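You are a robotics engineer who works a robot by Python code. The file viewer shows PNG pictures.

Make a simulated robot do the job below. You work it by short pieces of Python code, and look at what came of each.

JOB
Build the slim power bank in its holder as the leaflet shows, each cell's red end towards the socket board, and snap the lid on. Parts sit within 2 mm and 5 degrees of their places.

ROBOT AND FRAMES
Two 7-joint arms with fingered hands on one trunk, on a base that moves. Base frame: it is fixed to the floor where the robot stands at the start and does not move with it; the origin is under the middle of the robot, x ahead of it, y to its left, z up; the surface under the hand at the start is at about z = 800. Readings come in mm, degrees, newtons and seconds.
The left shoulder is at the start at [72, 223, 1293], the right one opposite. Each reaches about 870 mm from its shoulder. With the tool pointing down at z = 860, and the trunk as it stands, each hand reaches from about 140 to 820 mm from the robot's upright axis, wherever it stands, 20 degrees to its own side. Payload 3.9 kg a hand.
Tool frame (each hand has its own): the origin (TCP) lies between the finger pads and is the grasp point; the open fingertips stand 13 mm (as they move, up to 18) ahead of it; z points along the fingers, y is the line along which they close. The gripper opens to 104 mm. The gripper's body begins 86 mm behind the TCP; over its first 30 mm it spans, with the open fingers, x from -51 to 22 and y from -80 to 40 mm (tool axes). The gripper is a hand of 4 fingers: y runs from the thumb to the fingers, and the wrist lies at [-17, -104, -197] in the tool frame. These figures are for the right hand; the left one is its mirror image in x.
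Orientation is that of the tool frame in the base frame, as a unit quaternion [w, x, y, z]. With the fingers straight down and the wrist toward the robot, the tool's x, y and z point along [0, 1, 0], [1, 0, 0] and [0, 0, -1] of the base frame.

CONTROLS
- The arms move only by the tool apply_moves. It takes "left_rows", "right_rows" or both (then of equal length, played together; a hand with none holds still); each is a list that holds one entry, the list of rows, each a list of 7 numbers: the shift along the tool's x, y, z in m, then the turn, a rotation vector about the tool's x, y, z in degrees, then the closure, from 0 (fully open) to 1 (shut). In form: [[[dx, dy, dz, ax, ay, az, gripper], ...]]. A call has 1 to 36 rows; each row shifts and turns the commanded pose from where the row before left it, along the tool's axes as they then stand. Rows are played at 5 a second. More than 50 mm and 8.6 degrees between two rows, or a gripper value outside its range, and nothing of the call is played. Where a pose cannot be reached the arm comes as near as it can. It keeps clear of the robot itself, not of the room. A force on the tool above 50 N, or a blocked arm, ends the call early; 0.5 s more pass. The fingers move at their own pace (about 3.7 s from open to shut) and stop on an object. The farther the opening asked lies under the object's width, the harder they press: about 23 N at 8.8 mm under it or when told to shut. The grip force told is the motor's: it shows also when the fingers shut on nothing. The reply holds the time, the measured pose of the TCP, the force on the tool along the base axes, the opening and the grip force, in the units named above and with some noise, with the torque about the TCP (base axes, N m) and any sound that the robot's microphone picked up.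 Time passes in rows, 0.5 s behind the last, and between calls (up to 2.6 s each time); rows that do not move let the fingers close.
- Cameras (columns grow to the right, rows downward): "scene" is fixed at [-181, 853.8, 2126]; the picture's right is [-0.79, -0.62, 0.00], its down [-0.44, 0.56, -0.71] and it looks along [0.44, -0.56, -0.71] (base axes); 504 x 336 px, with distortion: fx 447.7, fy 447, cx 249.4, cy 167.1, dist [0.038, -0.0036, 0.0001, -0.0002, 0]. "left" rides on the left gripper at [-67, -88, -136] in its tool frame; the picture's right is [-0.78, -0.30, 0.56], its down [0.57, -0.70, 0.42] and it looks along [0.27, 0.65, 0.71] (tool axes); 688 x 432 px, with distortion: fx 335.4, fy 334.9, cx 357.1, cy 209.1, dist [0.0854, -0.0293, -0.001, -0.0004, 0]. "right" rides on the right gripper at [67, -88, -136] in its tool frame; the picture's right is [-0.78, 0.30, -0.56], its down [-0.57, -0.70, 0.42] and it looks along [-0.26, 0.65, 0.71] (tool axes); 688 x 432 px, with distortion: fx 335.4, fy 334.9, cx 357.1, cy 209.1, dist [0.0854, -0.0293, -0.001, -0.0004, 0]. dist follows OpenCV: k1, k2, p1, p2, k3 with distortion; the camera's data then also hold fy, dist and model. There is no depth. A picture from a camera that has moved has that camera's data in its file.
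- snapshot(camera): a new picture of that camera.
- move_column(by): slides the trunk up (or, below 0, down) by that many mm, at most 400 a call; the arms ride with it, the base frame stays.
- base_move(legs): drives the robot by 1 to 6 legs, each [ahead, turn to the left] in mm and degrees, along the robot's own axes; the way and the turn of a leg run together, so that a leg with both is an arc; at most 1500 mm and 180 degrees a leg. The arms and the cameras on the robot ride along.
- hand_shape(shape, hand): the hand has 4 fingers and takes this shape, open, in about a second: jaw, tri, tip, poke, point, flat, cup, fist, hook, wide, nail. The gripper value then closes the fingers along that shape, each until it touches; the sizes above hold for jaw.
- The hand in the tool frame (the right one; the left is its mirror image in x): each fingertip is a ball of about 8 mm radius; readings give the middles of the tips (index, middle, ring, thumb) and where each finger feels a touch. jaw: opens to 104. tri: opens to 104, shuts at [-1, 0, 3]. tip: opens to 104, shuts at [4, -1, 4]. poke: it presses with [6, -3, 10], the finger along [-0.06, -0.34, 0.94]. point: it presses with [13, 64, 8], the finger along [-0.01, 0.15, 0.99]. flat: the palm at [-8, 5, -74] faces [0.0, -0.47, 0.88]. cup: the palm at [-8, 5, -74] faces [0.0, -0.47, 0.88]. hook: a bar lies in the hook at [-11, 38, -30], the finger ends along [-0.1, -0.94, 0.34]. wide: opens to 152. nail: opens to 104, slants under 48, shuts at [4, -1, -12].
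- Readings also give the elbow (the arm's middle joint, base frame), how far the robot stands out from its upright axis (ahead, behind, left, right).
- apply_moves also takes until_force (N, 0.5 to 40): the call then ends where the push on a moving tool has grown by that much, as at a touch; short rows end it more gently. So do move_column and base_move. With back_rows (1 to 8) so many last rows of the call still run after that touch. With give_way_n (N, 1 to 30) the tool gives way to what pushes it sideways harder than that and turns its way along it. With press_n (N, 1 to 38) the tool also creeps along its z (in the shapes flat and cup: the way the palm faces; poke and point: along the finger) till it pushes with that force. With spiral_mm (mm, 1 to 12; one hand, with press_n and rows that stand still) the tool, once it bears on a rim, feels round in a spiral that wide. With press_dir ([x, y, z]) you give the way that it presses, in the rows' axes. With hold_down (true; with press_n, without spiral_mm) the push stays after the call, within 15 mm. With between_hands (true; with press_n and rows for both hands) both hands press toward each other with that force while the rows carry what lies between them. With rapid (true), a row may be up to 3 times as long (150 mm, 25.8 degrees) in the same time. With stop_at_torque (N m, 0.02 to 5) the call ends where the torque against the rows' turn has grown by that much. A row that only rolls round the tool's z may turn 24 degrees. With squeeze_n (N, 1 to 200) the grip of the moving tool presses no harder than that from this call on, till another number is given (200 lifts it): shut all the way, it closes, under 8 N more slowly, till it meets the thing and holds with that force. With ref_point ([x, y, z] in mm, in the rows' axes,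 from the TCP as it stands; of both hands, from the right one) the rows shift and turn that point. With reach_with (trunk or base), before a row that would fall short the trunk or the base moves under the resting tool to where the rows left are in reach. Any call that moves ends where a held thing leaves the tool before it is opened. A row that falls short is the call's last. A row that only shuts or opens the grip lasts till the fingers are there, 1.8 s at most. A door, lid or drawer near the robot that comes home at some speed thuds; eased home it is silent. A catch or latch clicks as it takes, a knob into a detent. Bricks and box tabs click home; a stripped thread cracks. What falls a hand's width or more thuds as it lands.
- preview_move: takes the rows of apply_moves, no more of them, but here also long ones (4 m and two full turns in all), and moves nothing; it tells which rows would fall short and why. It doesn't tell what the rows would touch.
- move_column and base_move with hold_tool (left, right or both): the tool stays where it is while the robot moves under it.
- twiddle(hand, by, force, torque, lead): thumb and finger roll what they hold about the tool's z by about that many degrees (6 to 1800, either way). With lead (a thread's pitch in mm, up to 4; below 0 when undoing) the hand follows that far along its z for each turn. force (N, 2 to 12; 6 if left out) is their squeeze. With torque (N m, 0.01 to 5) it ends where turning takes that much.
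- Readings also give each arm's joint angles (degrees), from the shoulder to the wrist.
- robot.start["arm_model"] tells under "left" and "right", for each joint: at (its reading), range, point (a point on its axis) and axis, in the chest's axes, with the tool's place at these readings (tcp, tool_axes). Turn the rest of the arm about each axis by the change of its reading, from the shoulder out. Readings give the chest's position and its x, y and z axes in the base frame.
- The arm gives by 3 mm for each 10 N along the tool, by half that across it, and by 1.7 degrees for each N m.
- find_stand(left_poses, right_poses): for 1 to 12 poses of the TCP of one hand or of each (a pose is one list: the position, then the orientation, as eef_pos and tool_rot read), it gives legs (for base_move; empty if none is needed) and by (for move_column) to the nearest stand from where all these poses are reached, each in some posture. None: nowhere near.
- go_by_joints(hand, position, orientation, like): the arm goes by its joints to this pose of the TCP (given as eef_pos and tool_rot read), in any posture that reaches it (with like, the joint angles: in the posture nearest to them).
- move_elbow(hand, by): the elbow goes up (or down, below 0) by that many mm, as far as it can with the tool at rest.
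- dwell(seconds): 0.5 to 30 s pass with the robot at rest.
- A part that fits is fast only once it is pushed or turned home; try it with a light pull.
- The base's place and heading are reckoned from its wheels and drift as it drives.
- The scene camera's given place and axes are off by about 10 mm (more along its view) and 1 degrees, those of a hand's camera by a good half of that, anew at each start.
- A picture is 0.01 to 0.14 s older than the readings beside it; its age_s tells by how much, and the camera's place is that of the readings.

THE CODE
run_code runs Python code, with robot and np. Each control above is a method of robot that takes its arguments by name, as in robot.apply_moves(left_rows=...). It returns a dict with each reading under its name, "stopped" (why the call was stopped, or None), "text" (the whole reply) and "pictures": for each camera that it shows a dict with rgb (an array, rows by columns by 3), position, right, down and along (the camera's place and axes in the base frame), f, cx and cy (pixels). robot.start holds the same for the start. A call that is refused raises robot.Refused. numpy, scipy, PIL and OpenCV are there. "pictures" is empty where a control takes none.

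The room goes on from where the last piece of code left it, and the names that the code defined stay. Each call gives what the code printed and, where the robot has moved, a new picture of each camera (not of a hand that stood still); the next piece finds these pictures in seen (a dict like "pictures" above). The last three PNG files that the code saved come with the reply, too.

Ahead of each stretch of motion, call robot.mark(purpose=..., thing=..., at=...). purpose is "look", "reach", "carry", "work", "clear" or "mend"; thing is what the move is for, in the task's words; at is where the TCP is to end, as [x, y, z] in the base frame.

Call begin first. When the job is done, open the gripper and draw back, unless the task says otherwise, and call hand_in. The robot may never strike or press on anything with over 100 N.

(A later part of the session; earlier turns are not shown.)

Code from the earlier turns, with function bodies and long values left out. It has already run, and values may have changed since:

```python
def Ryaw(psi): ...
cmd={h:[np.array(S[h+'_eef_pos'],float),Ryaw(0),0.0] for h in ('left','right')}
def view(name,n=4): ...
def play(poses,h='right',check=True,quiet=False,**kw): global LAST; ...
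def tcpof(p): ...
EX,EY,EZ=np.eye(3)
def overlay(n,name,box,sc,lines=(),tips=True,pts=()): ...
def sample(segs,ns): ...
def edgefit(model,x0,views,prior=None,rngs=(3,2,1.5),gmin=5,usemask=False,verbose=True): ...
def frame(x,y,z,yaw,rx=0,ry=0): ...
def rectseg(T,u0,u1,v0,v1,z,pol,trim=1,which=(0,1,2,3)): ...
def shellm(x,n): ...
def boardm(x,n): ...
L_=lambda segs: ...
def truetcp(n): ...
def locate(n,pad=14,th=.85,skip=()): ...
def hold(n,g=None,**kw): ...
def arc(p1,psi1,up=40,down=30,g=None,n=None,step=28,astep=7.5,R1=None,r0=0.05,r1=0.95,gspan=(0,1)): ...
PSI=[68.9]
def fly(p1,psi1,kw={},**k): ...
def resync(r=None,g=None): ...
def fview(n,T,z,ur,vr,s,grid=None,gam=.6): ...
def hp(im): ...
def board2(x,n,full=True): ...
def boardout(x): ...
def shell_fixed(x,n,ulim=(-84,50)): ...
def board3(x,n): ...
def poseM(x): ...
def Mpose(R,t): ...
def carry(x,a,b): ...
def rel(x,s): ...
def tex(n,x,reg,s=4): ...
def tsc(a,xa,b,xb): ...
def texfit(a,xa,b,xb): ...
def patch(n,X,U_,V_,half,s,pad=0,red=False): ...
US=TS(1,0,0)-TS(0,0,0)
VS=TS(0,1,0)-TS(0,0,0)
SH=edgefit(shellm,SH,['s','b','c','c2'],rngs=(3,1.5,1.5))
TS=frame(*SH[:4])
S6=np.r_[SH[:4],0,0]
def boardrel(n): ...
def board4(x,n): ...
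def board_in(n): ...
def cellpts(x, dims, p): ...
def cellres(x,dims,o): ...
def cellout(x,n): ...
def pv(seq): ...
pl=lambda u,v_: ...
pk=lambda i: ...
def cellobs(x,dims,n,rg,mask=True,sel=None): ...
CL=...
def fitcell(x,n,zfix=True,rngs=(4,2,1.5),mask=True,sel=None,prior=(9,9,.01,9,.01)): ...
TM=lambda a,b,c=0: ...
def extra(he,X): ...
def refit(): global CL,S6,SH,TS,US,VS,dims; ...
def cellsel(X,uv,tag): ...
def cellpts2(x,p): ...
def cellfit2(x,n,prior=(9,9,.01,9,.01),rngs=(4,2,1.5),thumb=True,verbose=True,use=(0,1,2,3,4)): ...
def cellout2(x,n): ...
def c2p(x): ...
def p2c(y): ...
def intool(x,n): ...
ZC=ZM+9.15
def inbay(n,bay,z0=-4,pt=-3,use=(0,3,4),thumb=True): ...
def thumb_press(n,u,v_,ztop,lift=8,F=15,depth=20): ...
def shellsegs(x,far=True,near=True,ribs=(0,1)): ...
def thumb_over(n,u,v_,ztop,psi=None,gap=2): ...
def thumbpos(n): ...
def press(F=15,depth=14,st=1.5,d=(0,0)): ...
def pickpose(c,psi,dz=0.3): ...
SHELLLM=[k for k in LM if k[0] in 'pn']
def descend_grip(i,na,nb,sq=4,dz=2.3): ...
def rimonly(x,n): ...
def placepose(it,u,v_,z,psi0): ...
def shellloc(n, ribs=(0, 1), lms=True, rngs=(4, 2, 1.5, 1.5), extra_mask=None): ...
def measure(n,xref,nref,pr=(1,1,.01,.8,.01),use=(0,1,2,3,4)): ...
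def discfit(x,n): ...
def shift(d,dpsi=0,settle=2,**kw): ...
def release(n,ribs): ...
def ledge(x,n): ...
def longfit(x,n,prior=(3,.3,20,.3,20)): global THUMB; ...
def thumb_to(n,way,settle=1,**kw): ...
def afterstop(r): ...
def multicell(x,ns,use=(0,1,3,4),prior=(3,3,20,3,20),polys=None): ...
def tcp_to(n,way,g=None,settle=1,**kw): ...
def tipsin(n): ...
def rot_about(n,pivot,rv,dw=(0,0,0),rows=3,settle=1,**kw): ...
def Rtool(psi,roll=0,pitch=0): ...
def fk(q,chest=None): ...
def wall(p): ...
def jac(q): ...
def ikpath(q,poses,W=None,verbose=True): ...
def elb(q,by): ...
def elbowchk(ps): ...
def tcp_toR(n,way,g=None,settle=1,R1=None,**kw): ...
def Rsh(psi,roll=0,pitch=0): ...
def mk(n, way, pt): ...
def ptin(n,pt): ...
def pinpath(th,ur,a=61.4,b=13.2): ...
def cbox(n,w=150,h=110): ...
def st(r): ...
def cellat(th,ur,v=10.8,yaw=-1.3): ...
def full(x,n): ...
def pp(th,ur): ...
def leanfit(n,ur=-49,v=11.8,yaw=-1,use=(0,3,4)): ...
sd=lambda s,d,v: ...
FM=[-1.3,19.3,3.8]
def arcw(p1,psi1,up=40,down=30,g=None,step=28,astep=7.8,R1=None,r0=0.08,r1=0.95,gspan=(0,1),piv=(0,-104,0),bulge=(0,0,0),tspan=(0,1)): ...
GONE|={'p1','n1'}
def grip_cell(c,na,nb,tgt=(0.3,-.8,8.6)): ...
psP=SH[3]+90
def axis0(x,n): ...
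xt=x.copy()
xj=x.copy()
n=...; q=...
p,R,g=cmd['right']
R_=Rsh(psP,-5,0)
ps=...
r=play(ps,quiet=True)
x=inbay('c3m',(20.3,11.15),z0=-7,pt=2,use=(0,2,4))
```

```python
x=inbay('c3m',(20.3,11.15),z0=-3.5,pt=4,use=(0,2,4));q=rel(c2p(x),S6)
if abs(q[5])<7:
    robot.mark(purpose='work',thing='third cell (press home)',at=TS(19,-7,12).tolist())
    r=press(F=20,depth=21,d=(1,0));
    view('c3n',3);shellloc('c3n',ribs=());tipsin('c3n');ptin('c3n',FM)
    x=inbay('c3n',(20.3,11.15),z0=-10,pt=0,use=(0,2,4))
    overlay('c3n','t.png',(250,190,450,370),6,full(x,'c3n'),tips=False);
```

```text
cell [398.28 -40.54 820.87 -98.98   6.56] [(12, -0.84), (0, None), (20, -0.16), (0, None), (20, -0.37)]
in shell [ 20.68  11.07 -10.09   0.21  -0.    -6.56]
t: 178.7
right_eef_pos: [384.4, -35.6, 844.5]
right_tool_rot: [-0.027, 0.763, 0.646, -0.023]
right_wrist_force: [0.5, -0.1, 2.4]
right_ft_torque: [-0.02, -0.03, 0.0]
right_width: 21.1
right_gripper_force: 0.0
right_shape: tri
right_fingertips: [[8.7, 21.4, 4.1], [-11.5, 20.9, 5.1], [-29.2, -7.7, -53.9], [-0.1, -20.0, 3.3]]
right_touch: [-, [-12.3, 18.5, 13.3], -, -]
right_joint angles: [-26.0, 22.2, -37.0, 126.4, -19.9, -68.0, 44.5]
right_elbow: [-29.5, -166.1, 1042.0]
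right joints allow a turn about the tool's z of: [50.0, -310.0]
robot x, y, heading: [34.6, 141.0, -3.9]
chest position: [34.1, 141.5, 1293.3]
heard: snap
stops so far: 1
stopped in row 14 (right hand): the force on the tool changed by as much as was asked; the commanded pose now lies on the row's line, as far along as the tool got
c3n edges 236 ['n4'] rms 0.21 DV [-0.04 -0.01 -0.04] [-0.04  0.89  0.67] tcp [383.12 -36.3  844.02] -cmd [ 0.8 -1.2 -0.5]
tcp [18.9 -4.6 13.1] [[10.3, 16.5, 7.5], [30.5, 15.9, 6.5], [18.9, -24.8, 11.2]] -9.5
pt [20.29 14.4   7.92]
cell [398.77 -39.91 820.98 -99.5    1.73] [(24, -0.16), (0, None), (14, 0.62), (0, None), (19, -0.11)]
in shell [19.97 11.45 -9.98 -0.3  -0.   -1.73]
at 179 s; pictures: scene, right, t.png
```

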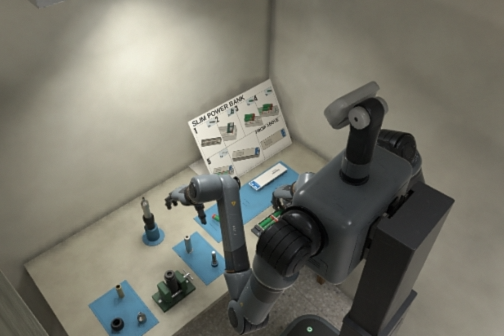

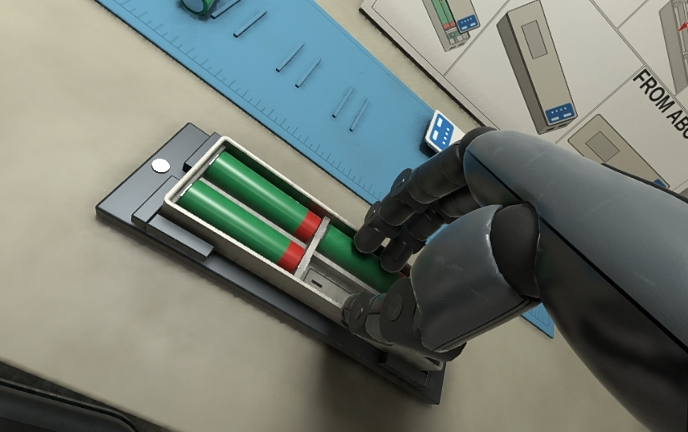

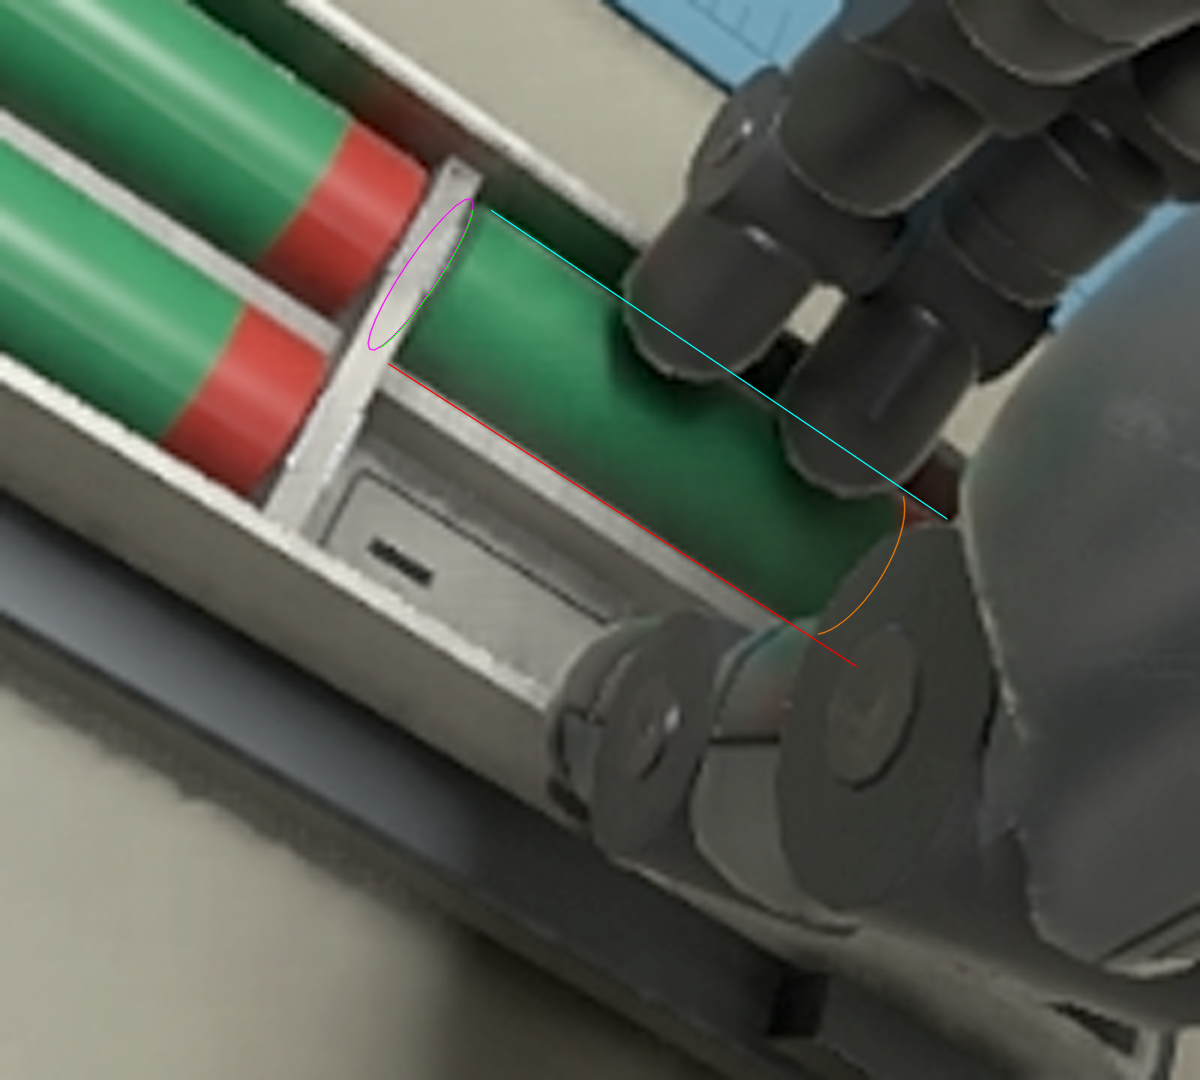

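```python
GONE|={'p3','n3'}
psi4=93.95;Pg=np.r_[CL[0][:2],ZC]-Ryaw(psi4)@np.array([.3,-.8,7.7])
robot.mark(purpose='reach',thing='fourth cell',at=Pg.tolist())
ps=arcw(Pg+[0,0,15],psi4,up=35,down=30,g=.77,piv=(0,-60,0),r0=.06,r1=.93,astep=8.3);print(len(ps))
print([p.round().tolist() for p,R,g in ps])
if elbowchk(ps)>90:
    r=play(ps+ps[-1:],quiet=True);st(r);PSI[0]=psi4;print([k for k in r if 'leant' in k],r['right_elbow'])
    view('c4a',3);T1,R1_=locate('c4a',pad=7,th=.8,skip=SHELLLM)
    c=cellfit2(np.r_[CL[0][:2],ZC,3.95,0],'c4a');print(intool(c,'c4a'))
    overlay('c4a','t.png',(220,170,450,370),5,full(c,'c4a'),tips=False);
```

```text
17
[[382.0, -35.0, 849.0], [387.0, -32.0, 853.0], [400.0, -22.0, 857.0], [418.0, -6.0, 860.0], [435.0, 9.0, 863.0], [451.0, 24.0, 864.0], [466.0, 38.0, 865.0], [480.0, 52.0, 864.0], [493.0, 65.0, 863.0], [505.0, 78.0, 861.0], [517.0, 89.0, 858.0], [527.0, 99.0, 855.0], [538.0, 108.0, 851.0], [548.0, 115.0, 846.0], [554.0, 119.0, 842.0], [555.0, 120.0, 838.0], [555.0, 120.0, 834.0]]
min wall 147 end q [ 36.  22. -48.  81.  72. -67. -56.]
182.5 21.3 0.0 None [[8.5, 19.7, 3.4], [-11.0, 18.5, 4.5], [-0.9, -21.5, 2.6]] [-0.5, 0.2, 0.7] None None
[] [286.6, -172.5, 1088.3]
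c4a ['m1', 'R12', 'R96', 'R124'] res [0.1 0.3 0.1 0.2] DV [0.02 0.03 0.04] [ 0.33  0.24 -0.64]
  tcp [556.95 120.89 831.98] yaw 93.71 z [-0.0002 -0.0028 -1.    ] minus cmd [ 1.66  0.83 -2.23]
cell [555.5  121.4  811.51   5.3    0.  ] [(19, 0.48), (20, -0.18), (18, 0.73), (0, None), (27, 0.38)]
[ 1.404  0.66  20.468 -1.     0.028 -0.   ]
at 183 s; pictures: scene, right, t.png
```

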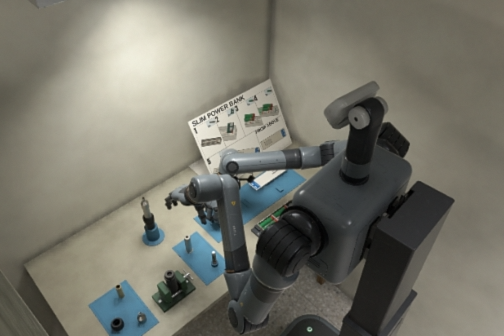

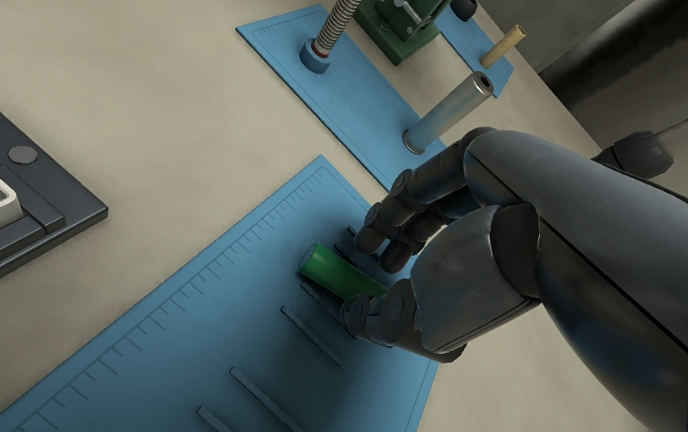

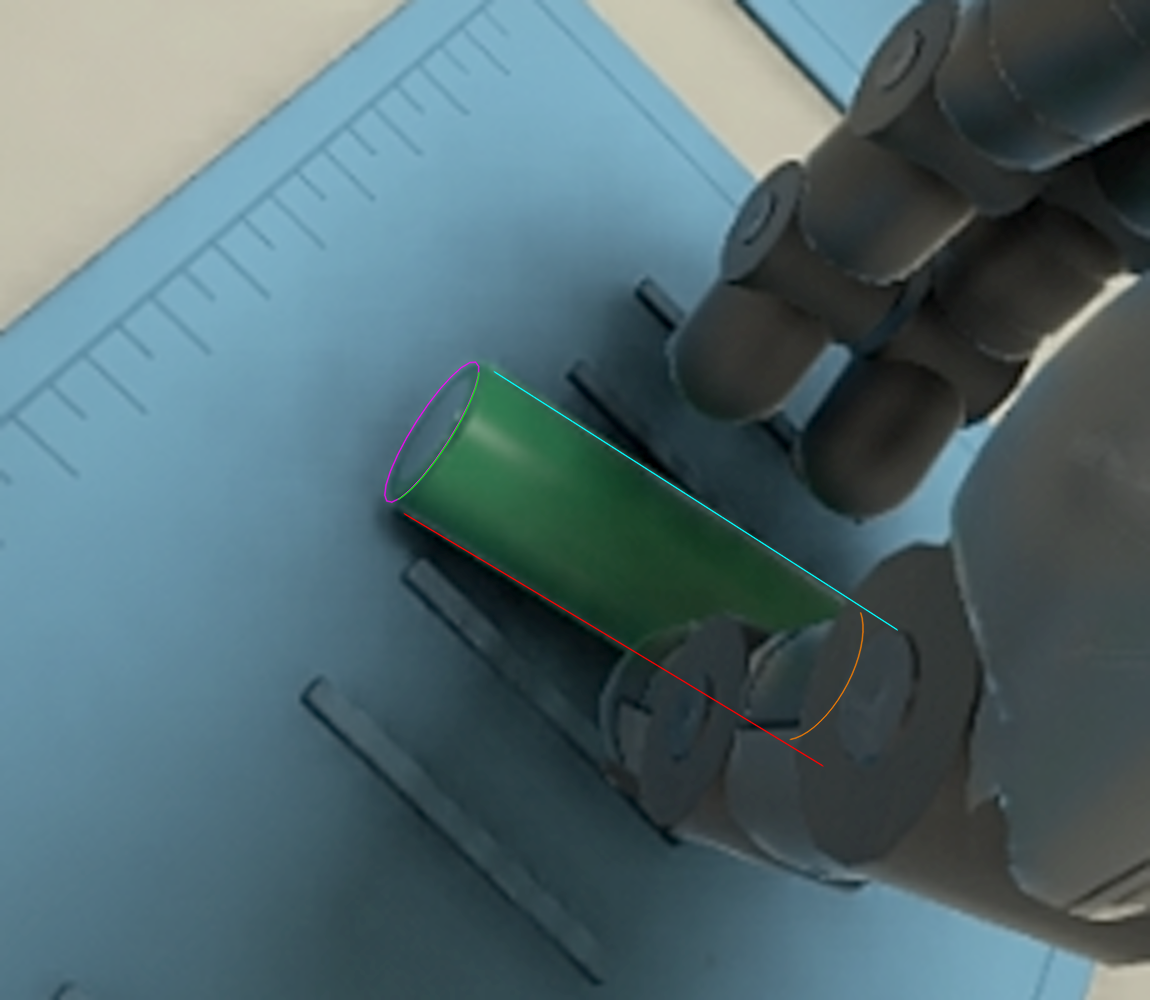

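```python
T,R=truetcp('c4a');tgt=np.array([.3,-.8,7.8]);psi4+=1.5;Rc=Ryaw(psi4)
d=np.r_[c[:2],ZC]-Rc@tgt-T;p0=cmd['right'][0]
r=play([(p0+d*[f,f,fz],Rc,.79) for f,fz in ((.7,.4),(1,.8),(1,1),(1,1))],quiet=True);PSI[0]=psi4;st(r)
view('c4b0',2);locate('c4b0',pad=7,th=.8,skip=SHELLLM);c=cellfit2(c,'c4b0');it=intool(c,'c4b0');print(it)
if 6.9<it[2]<8.4:
    r=hold(1,1.0,quiet=True,squeeze_n=10);st(r)
    view('c4b',3);locate('c4b',pad=7,th=.8,skip=SHELLLM);c4=cellfit2(c,'c4b');it=intool(c4,'c4b');print(it,it[1]-.62*it[2])
    overlay('c4b','t.png',(220,170,450,370),5,full(c4,'c4b'),tips=False);
```

```text
183.4 20.2 0.1 None [[7.7, 19.2, 4.5], [-11.0, 18.5, 4.5], [0.1, -19.6, 2.6]] [0.6, 0.3, 0.3] None None
c4b0 ['s1', 'm1', 'R12', 'R96', 'R124'] res [0.1 0.1 0.1 0.1 0.2] DV [-0.03  0.03 -0.  ] [-0.74 -0.2  -0.11]
  tcp [555.11 121.61 819.2 ] yaw 95.29 z [-0.0009 -0.0024 -1.    ] minus cmd [ 1.05  0.21 -2.34]
cell [555.46 121.48 811.51   5.28   0.  ] [(14, 0.53), (20, -0.07), (11, 0.89), (0, None), (26, 0.3)]
[-0.343 -0.144  7.692 -1.    -0.    -0.001]
184.7 11.8 10.3 [[7.3, 7.2, 5.3], [-10.9, 8.1, 4.4], None, [-0.5, -8.7, 4.3]] [[7.4, 14.2, 3.9], [-11.5, 13.9, 4.8], [0.4, -15.0, 2.5]] [0.1, -0.9, 0.5] None None
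c4b ['s1', 'm1', 'R12', 'R96', 'R124'] res [0.1 0.1 0.1 0.1 0.1] DV [-0.03  0.03 -0.01] [-0.74 -0.18 -0.2 ]
  tcp [555.23 121.68 819.2 ] yaw 95.27 z [-0.001  -0.0025 -1.    ] minus cmd [ 1.17  0.29 -2.34]
cell [555.63 121.5  811.51   5.7    0.  ] [(14, 0.33), (20, 0.03), (11, -0.02), (0, None), (26, 0.31)]
[-0.391 -0.203  7.688 -1.     0.008 -0.001] -4.96956
at 185 s; pictures: scene, right, t.png
```

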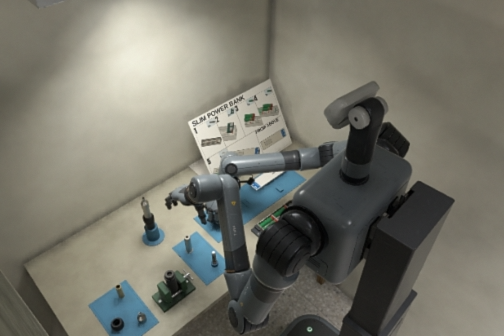

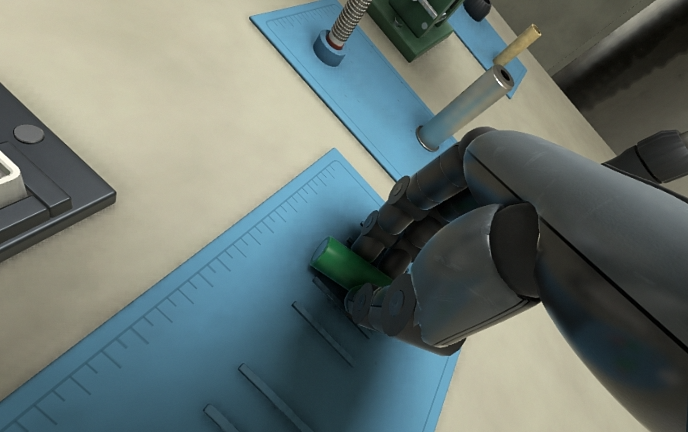

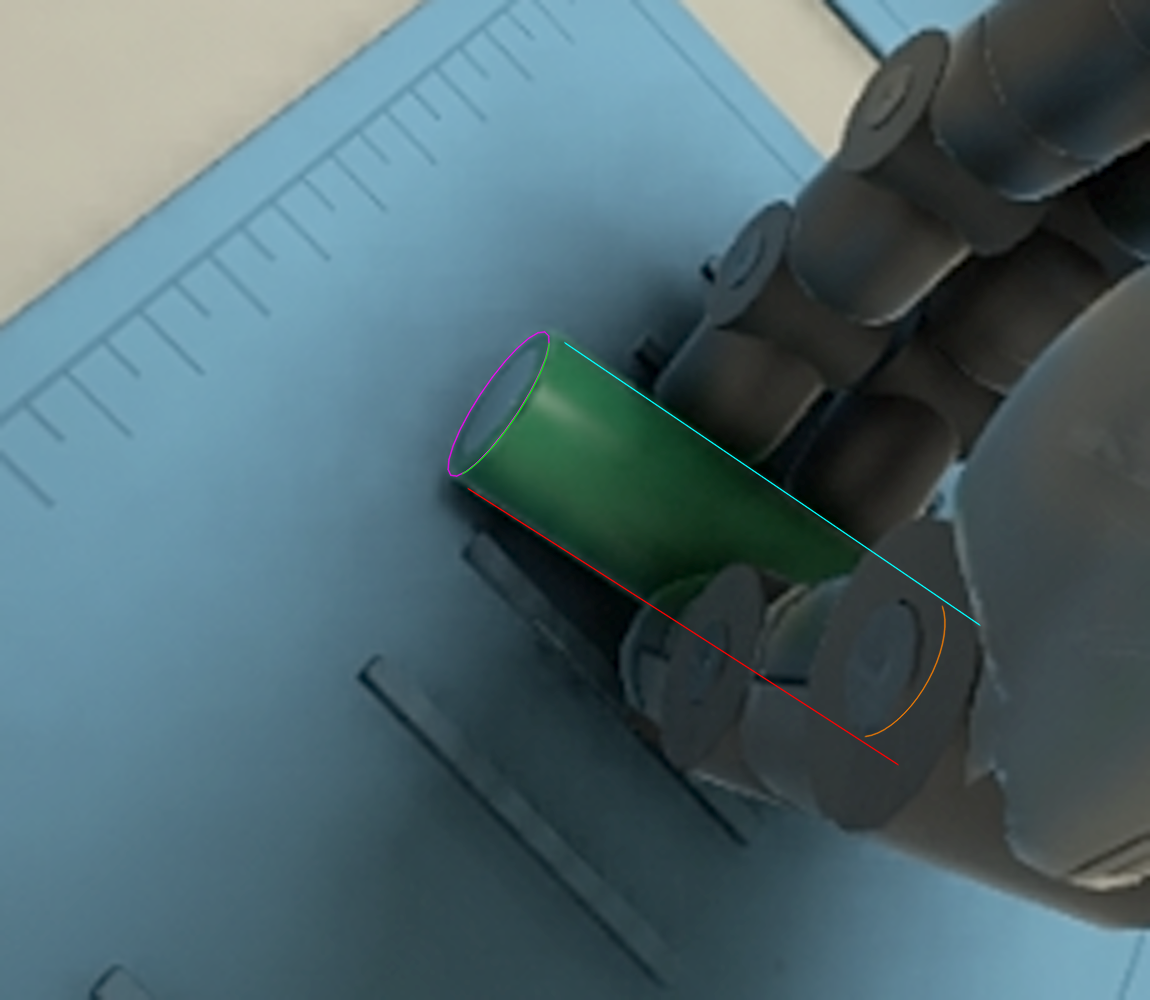

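```python
robot.mark(purpose='carry',thing='fourth cell (to the near bay)',at=TS(20,-10,9).tolist())
CC=np.array([-.3,-.5,7.4]);psP=SH[3]+90-.3;R_=Rsh(psP,-5,-2.5)
ps=arcw(TS(21.5,-11.5,12)-R_@CC,psP,up=65,down=35,R1=R_,piv=(0,-60,0),tspan=(.4,1),r0=.08,r1=.94,astep=7.5,step=24);print(len(ps))
print([ (rel(np.r_[p+R@CC,0,0,0],S6)[:3]).round().tolist() for p,R,g in ps])
if elbowchk(ps)>95:
    r=play(ps+ps[-1:],quiet=True);st(r);PSI[0]=psP;print([k for k in r if 'leant' in k],r['right_elbow'])
    if r['stopped']: resync()
    view('c4c',3);shellloc('c4c',ribs=());tipsin('c4c');ptin('c4c',CC)
    x,q=measure('c4c',c4,'c4b',use=(0,1,2,4));print(intool(x,'c4c'))
    overlay('c4c','t.png',(180,130,450,370),4,full(x,'c4c')+[[s[0],s[1]] for s in shellsegs(S6,ribs=())],tips=False);
```

```text
20
[[-164.0, 139.0, -10.0], [-163.0, 139.0, -3.0], [-161.0, 136.0, 4.0], [-155.0, 130.0, 11.0], [-147.0, 123.0, 17.0], [-138.0, 115.0, 22.0], [-128.0, 107.0, 27.0], [-117.0, 98.0, 31.0], [-105.0, 90.0, 33.0], [-92.0, 80.0, 35.0], [-79.0, 71.0, 36.0], [-64.0, 60.0, 36.0], [-50.0, 49.0, 34.0], [-34.0, 37.0, 32.0], [-19.0, 25.0, 30.0], [-3.0, 11.0, 27.0], [11.0, -2.0, 23.0], [20.0, -10.0, 20.0], [21.0, -11.0, 16.0], [21.0, -11.0, 12.0]]
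min wall 140 end q [-25.  23. -39. 127. -21. -72.  45.]
189.3 11.8 10.6 [[7.9, 8.7, 4.6], [-10.4, 8.2, 4.6], None, [0.3, -9.0, 3.9]] [[7.4, 14.2, 3.9], [-11.5, 13.9, 4.8], [0.4, -15.0, 2.5]] [0.9, 0.6, 0.2] None None
[] [-26.5, -170.3, 1038.1]
c4c edges 229 ['n4'] rms 0.25 DV [-0.07  0.05  0.06] [-0.01 -0.01 -0.9 ] tcp [376.28 -36.67 848.98] -cmd [-0.8  0.7 -1.3]
tcp [ 20.4 -11.3  18. ] [[13.2, 2.5, 12.5], [32.2, 2.1, 12.6], [20.0, -26.4, 16.8]] -9.5
pt [ 21.02 -12.42  10.72]
cell [ 375.3   -37.32  841.37 -100.18    2.83] [(14, -0.12), (18, -0.16), (15, 0.65), (0, None), (27, -0.02)]
carried [ 21.13 -12.15  10.41   0.34  -0.    -2.83] fitted [ 21.17 -12.14  10.41  -0.99  -0.    -2.83]
[-0.43  -0.19   7.689 -1.    -0.016  0.001]
at 189 s; pictures: scene, right, t.png
```

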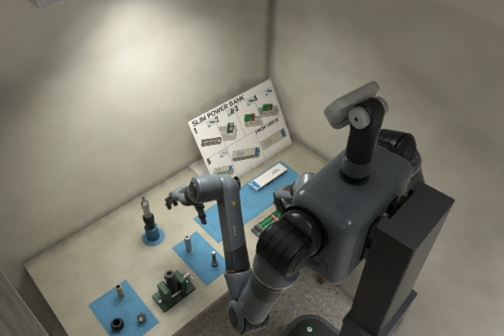

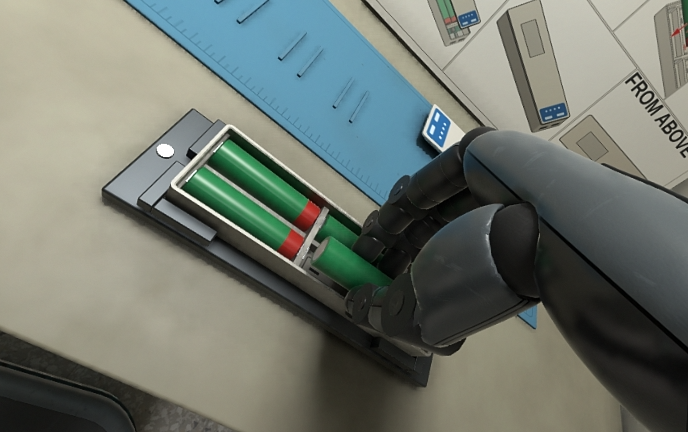

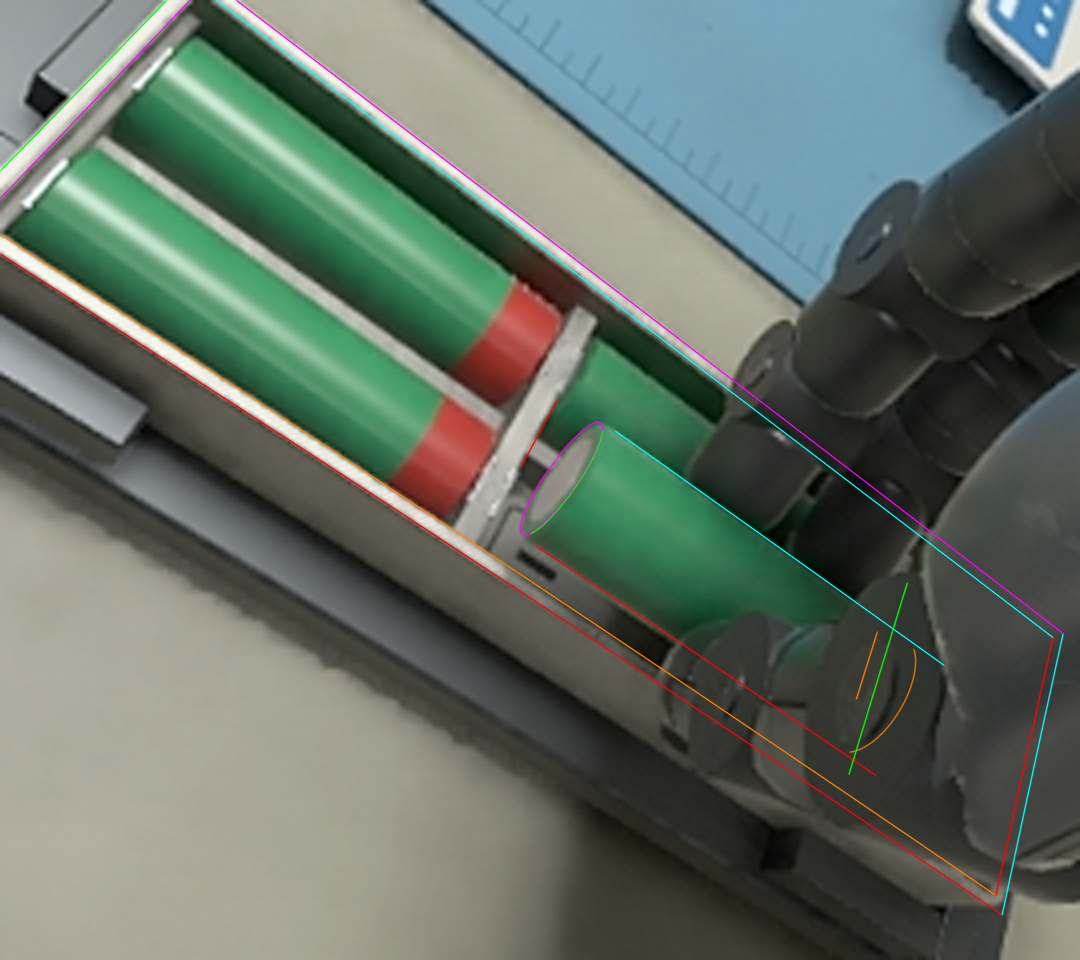

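```python
x4=x.copy();R_=Rsh(psP+.4,-5,-2.5);PSI[0]=psP+.4
ps=mk('c4c',[((21.2,-12,6.5),R_,1.),((21.2,-11.9,3.0),R_,1.),((19.6,-11.9,2.8),R_,1.),((18.0,-11.9,2.8),R_,1.)],CC)
r=play(ps+ps[-1:]*3,quiet=True);st(r);print(r.get('right_mean force'))
n='c4d';view(n,2);shellloc(n,ribs=());tipsin(n);ptin(n,CC);x,q=measure(n,x4,'c4c',use=(0,1,2,4))
overlay(n,'t.png',(250,190,450,370),6,full(x,n),tips=False);
```

```text
190.8 11.8 10.1 [[8.0, 9.4, 5.7], [-11.5, 8.7, 5.2], None, [0.1, -9.3, 4.2]] [[8.2, 12.6, 3.6], [-11.5, 13.9, 4.8], [0.4, -15.0, 2.5]] [0.0, -2.1, 0.2] None None
[-0.43, -1.44, 0.37]
c4d edges 231 [] rms 0.21 DV [0.02 0.06 0.14] [-0.65  0.25 -0.5 ] tcp [376.82 -35.02 840.51] -cmd [-1.3 -0.6 -1.8]
tcp [ 18.7 -11.    9.6] [[10.7, 1.2, 4.4], [30.5, 2.4, 4.1], [18.3, -26.2, 8.4]] -9.6
pt [ 19.31 -12.17   2.25]
cell [375.75 -35.4  832.9  -99.81   2.83] [(5, 0.66), (15, -0.72), (19, 0.18), (0, None), (27, 0.0)]
carried [ 19.46 -11.88   1.94  -1.03   0.    -2.83] fitted [ 19.2  -12.     1.94  -0.62   0.    -2.83]
at 191 s; pictures: scene, right, t.png
```

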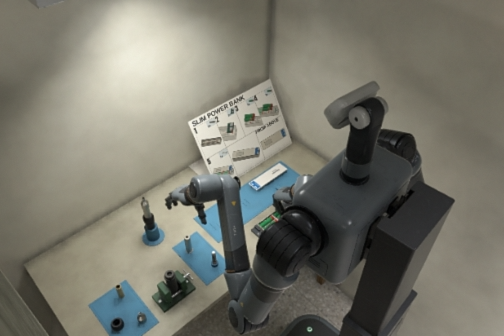

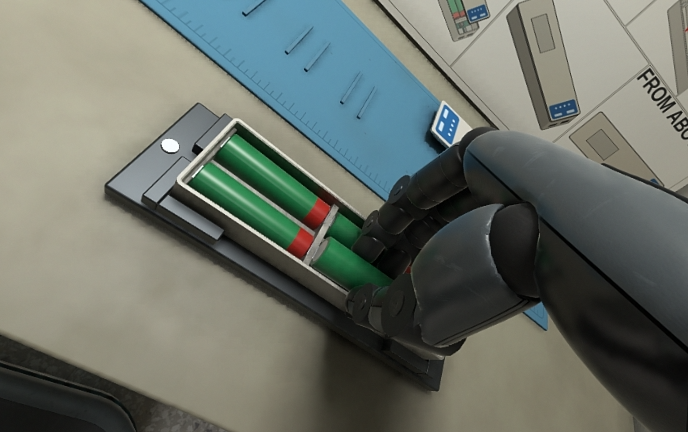

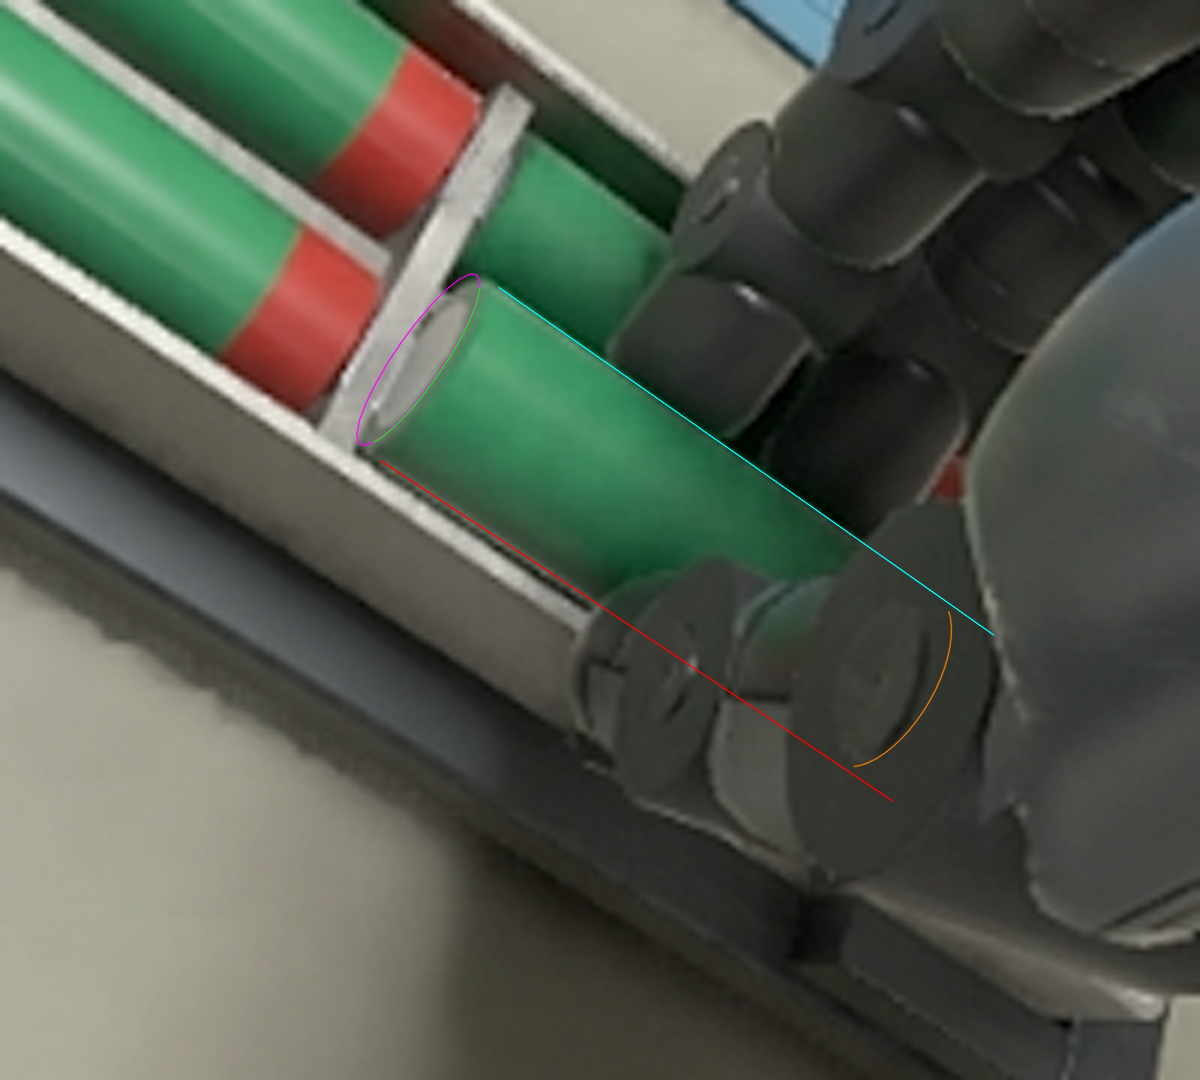

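```python
r=rot_about('c4d',TS(-2,-12,-6),2.8*VS,dw=-.2*US,rows=2,settle=3,quiet=True);st(r);print(r.get('right_mean force'),r['right_ft_torque'])
n='c4e';view(n,2);shellloc(n,ribs=());tipsin(n);ptin(n,CC);x,q=measure(n,x4,'c4c',pr=(.3,1,1,.3,2),use=(0,1,2,4))
overlay(n,'t.png',(250,190,450,370),6,full(x,n),tips=False);
```

```text
191.9 11.8 10.5 [[7.6, 7.9, 5.0], [-11.5, 9.4, 5.6], None, [0.3, -8.7, 5.5]] [[8.2, 12.6, 3.6], [-11.3, 13.6, 3.8], [0.4, -15.0, 2.5]] [-0.5, -0.7, 0.3] None None
[-0.52, -0.97, -0.17] [-0.03, 0.0, -0.03]
c4e edges 230 [] rms 0.21 DV [-0.03  0.01  0.04] [-0.6   0.64  0.42] tcp [376.28 -35.42 839.57] -cmd [-1.7 -0.4 -1.7]
tcp [ 19.1 -11.5   8.6] [[10.9, 0.8, 4.0], [30.4, 1.7, 3.7], [18.7, -26.6, 7.4]] -9.2
pt [ 19.43 -12.59   1.29]
cell [ 375.2   -35.75  832.06 -100.23    1.87] [(12, 1.13), (18, -0.25), (19, 0.11), (0, None), (26, 0.04)]
carried [ 19.56 -12.31   0.98  -0.95   0.     0.02] fitted [ 19.63 -12.48   1.11  -1.04   0.    -1.87]
at 192 s; pictures: scene, right, t.png
```

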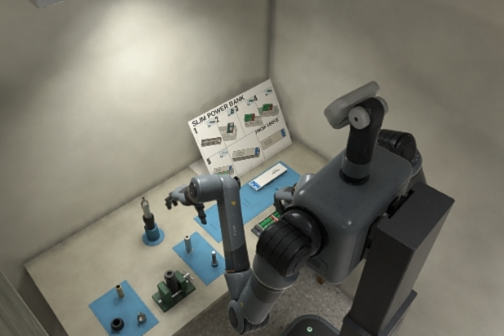

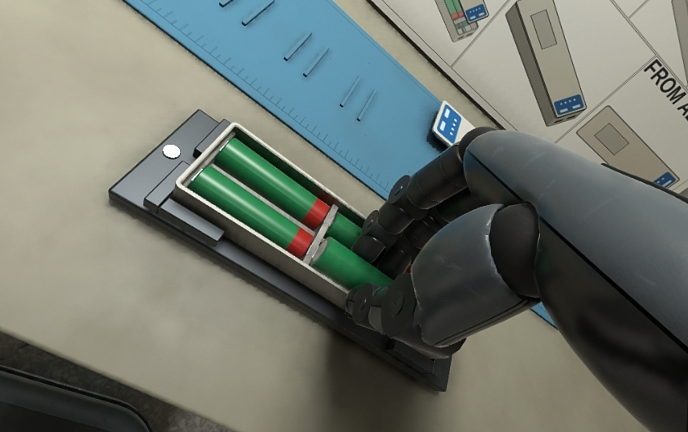

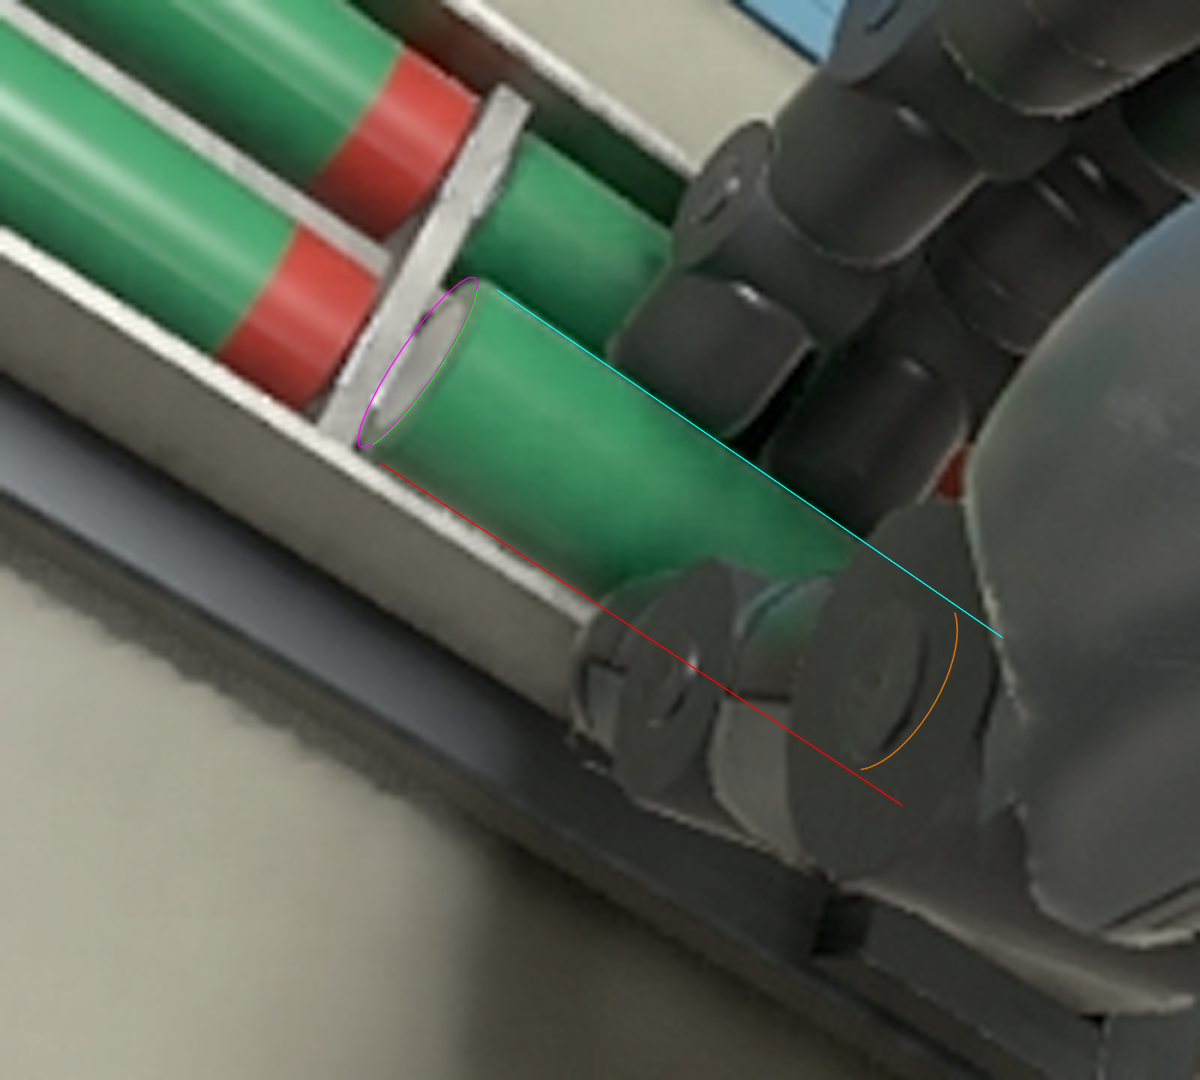

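```python
r=rot_about('c4e',TS(-12,-12,-6),.8*VS,dw=-.6*EZ+.2*VS,rows=1,settle=3,quiet=True);st(r);print(r.get('right_mean force'),r['right_ft_torque'])
n='c4f';view(n,2);shellloc(n,ribs=());tipsin(n);ptin(n,CC);x,q=measure(n,x4,'c4c',pr=(.3,1,1,.3,2),use=(0,1,2,4))
overlay(n,'t.png',(250,190,450,370),6,full(x,n),tips=False);
```

```text
192.8 11.9 10.6 [[7.8, 7.9, 4.4], [-12.4, 11.5, 6.2], None, [0.5, -10.0, 4.9]] [[8.2, 12.6, 3.6], [-11.3, 13.6, 3.8], [0.4, -15.0, 2.5]] [-1.0, 0.5, 4.9] None None
[-1.14, -0.08, 3.69] [-0.04, -0.06, -0.01]
c4f edges 230 [] rms 0.21 DV [-0.01  0.01  0.11] [-1.26  0.07  0.25] tcp [376.52 -35.65 839.42] -cmd [-1.6 -0.4 -0.9]
tcp [ 19.3 -11.2   8.5] [[11.1, 1.1, 4.0], [30.6, 2.0, 3.4], [18.9, -26.4, 7.2]] -9.2
pt [ 19.51 -12.31   1.13]
cell [ 375.58  -35.96  831.39 -100.26    0.94] [(0, None), (13, -0.19), (19, 0.08), (0, None), (27, 0.01)]
carried [ 19.64 -12.03   0.81  -0.96  -0.     0.81] fitted [ 19.78 -12.07   0.44  -1.07   0.    -0.94]
at 193 s; pictures: scene, t.png
```

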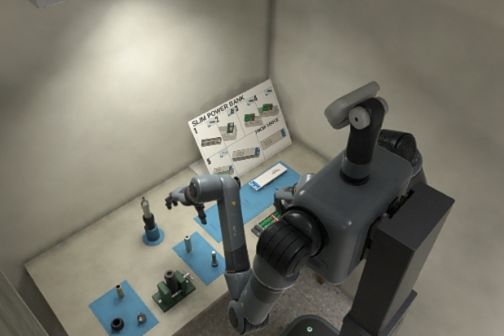

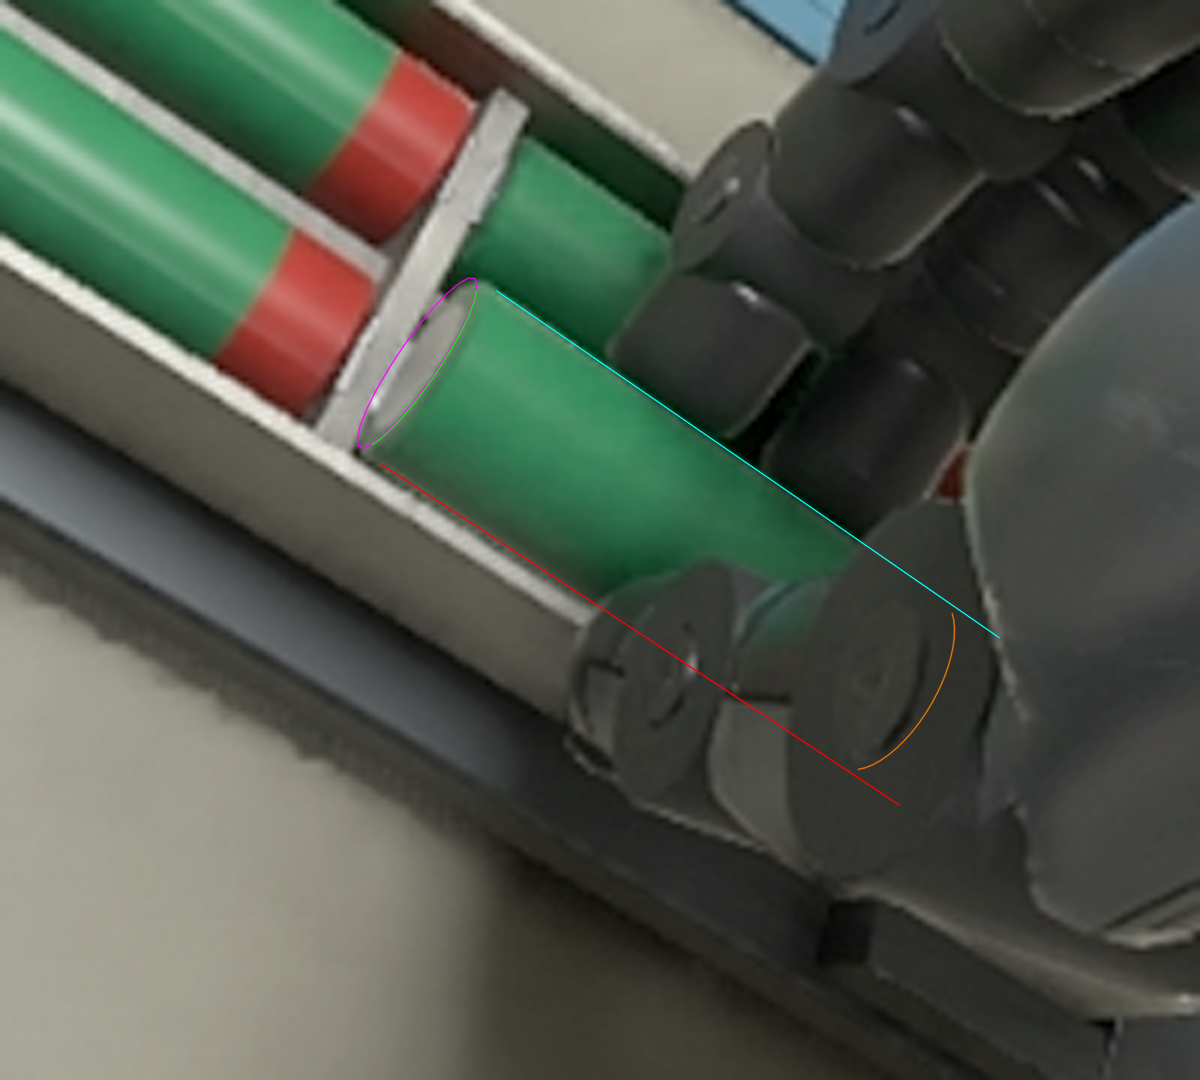

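```python
robot.mark(purpose='clear',thing='fourth cell',at=TS(19,-30,23).tolist())
p,R,g=cmd['right'];psP=SH[3]+90;R_=Rsh(psP,-4,0);ptin('c4f',FM)
ps=[(p,R,.84)]+mk('c4e',[((20.5,6,10),R,.8),((20.5,2,17),R_,.79),((20.5,-7,20),R_,.79),((20.5,-11.6,19.5),R_,.79)],FM)
r=play(ps,quiet=True);st(r);PSI[0]=psP;GONE|={'p4','n4'}
n='c4g';view(n,3);shellloc(n,ribs=());tipsin(n);ptin(n,FM)
x=cellfit2(np.r_[TS(20.2,-11.15,-4),SH[3],1],n,prior=(.25,.25,20,.3,20),rngs=(3,2,1.5),use=(4,2));print(rel(c2p(x),S6).round(2))
overlay(n,'t.png',(250,170,450,350),6,full(x,n),tips=False);
```

```text
pt [20.57  7.72  3.06]
195.6 20.2 0.0 None [[7.6, 18.7, 4.6], [-10.6, 18.8, 4.4], [-1.1, -20.1, 2.8]] [0.4, -0.4, 0.0] None None
c4g edges 242 [] rms 0.19 DV [0.01 0.11 0.04] [ 0.05  0.99 -0.59] tcp [357.37 -32.41 857.14] -cmd [-1.8 -0.4 -0.2]
tcp [ 19.2 -30.6  26.2] [[11.6, -12.3, 20.3], [29.8, -12.2, 20.5], [20.2, -50.9, 24.8]] -9.3
pt [ 20.53 -11.64  21.06]
cell [376.54 -36.35 826.89 -99.31   2.58] [(0, None), (0, None), (14, 0.12), (0, None), (17, 0.0)]
[ 20.01 -11.07  -4.06  -0.11   0.    -2.58]
at 196 s; pictures: scene, right, t.png
```

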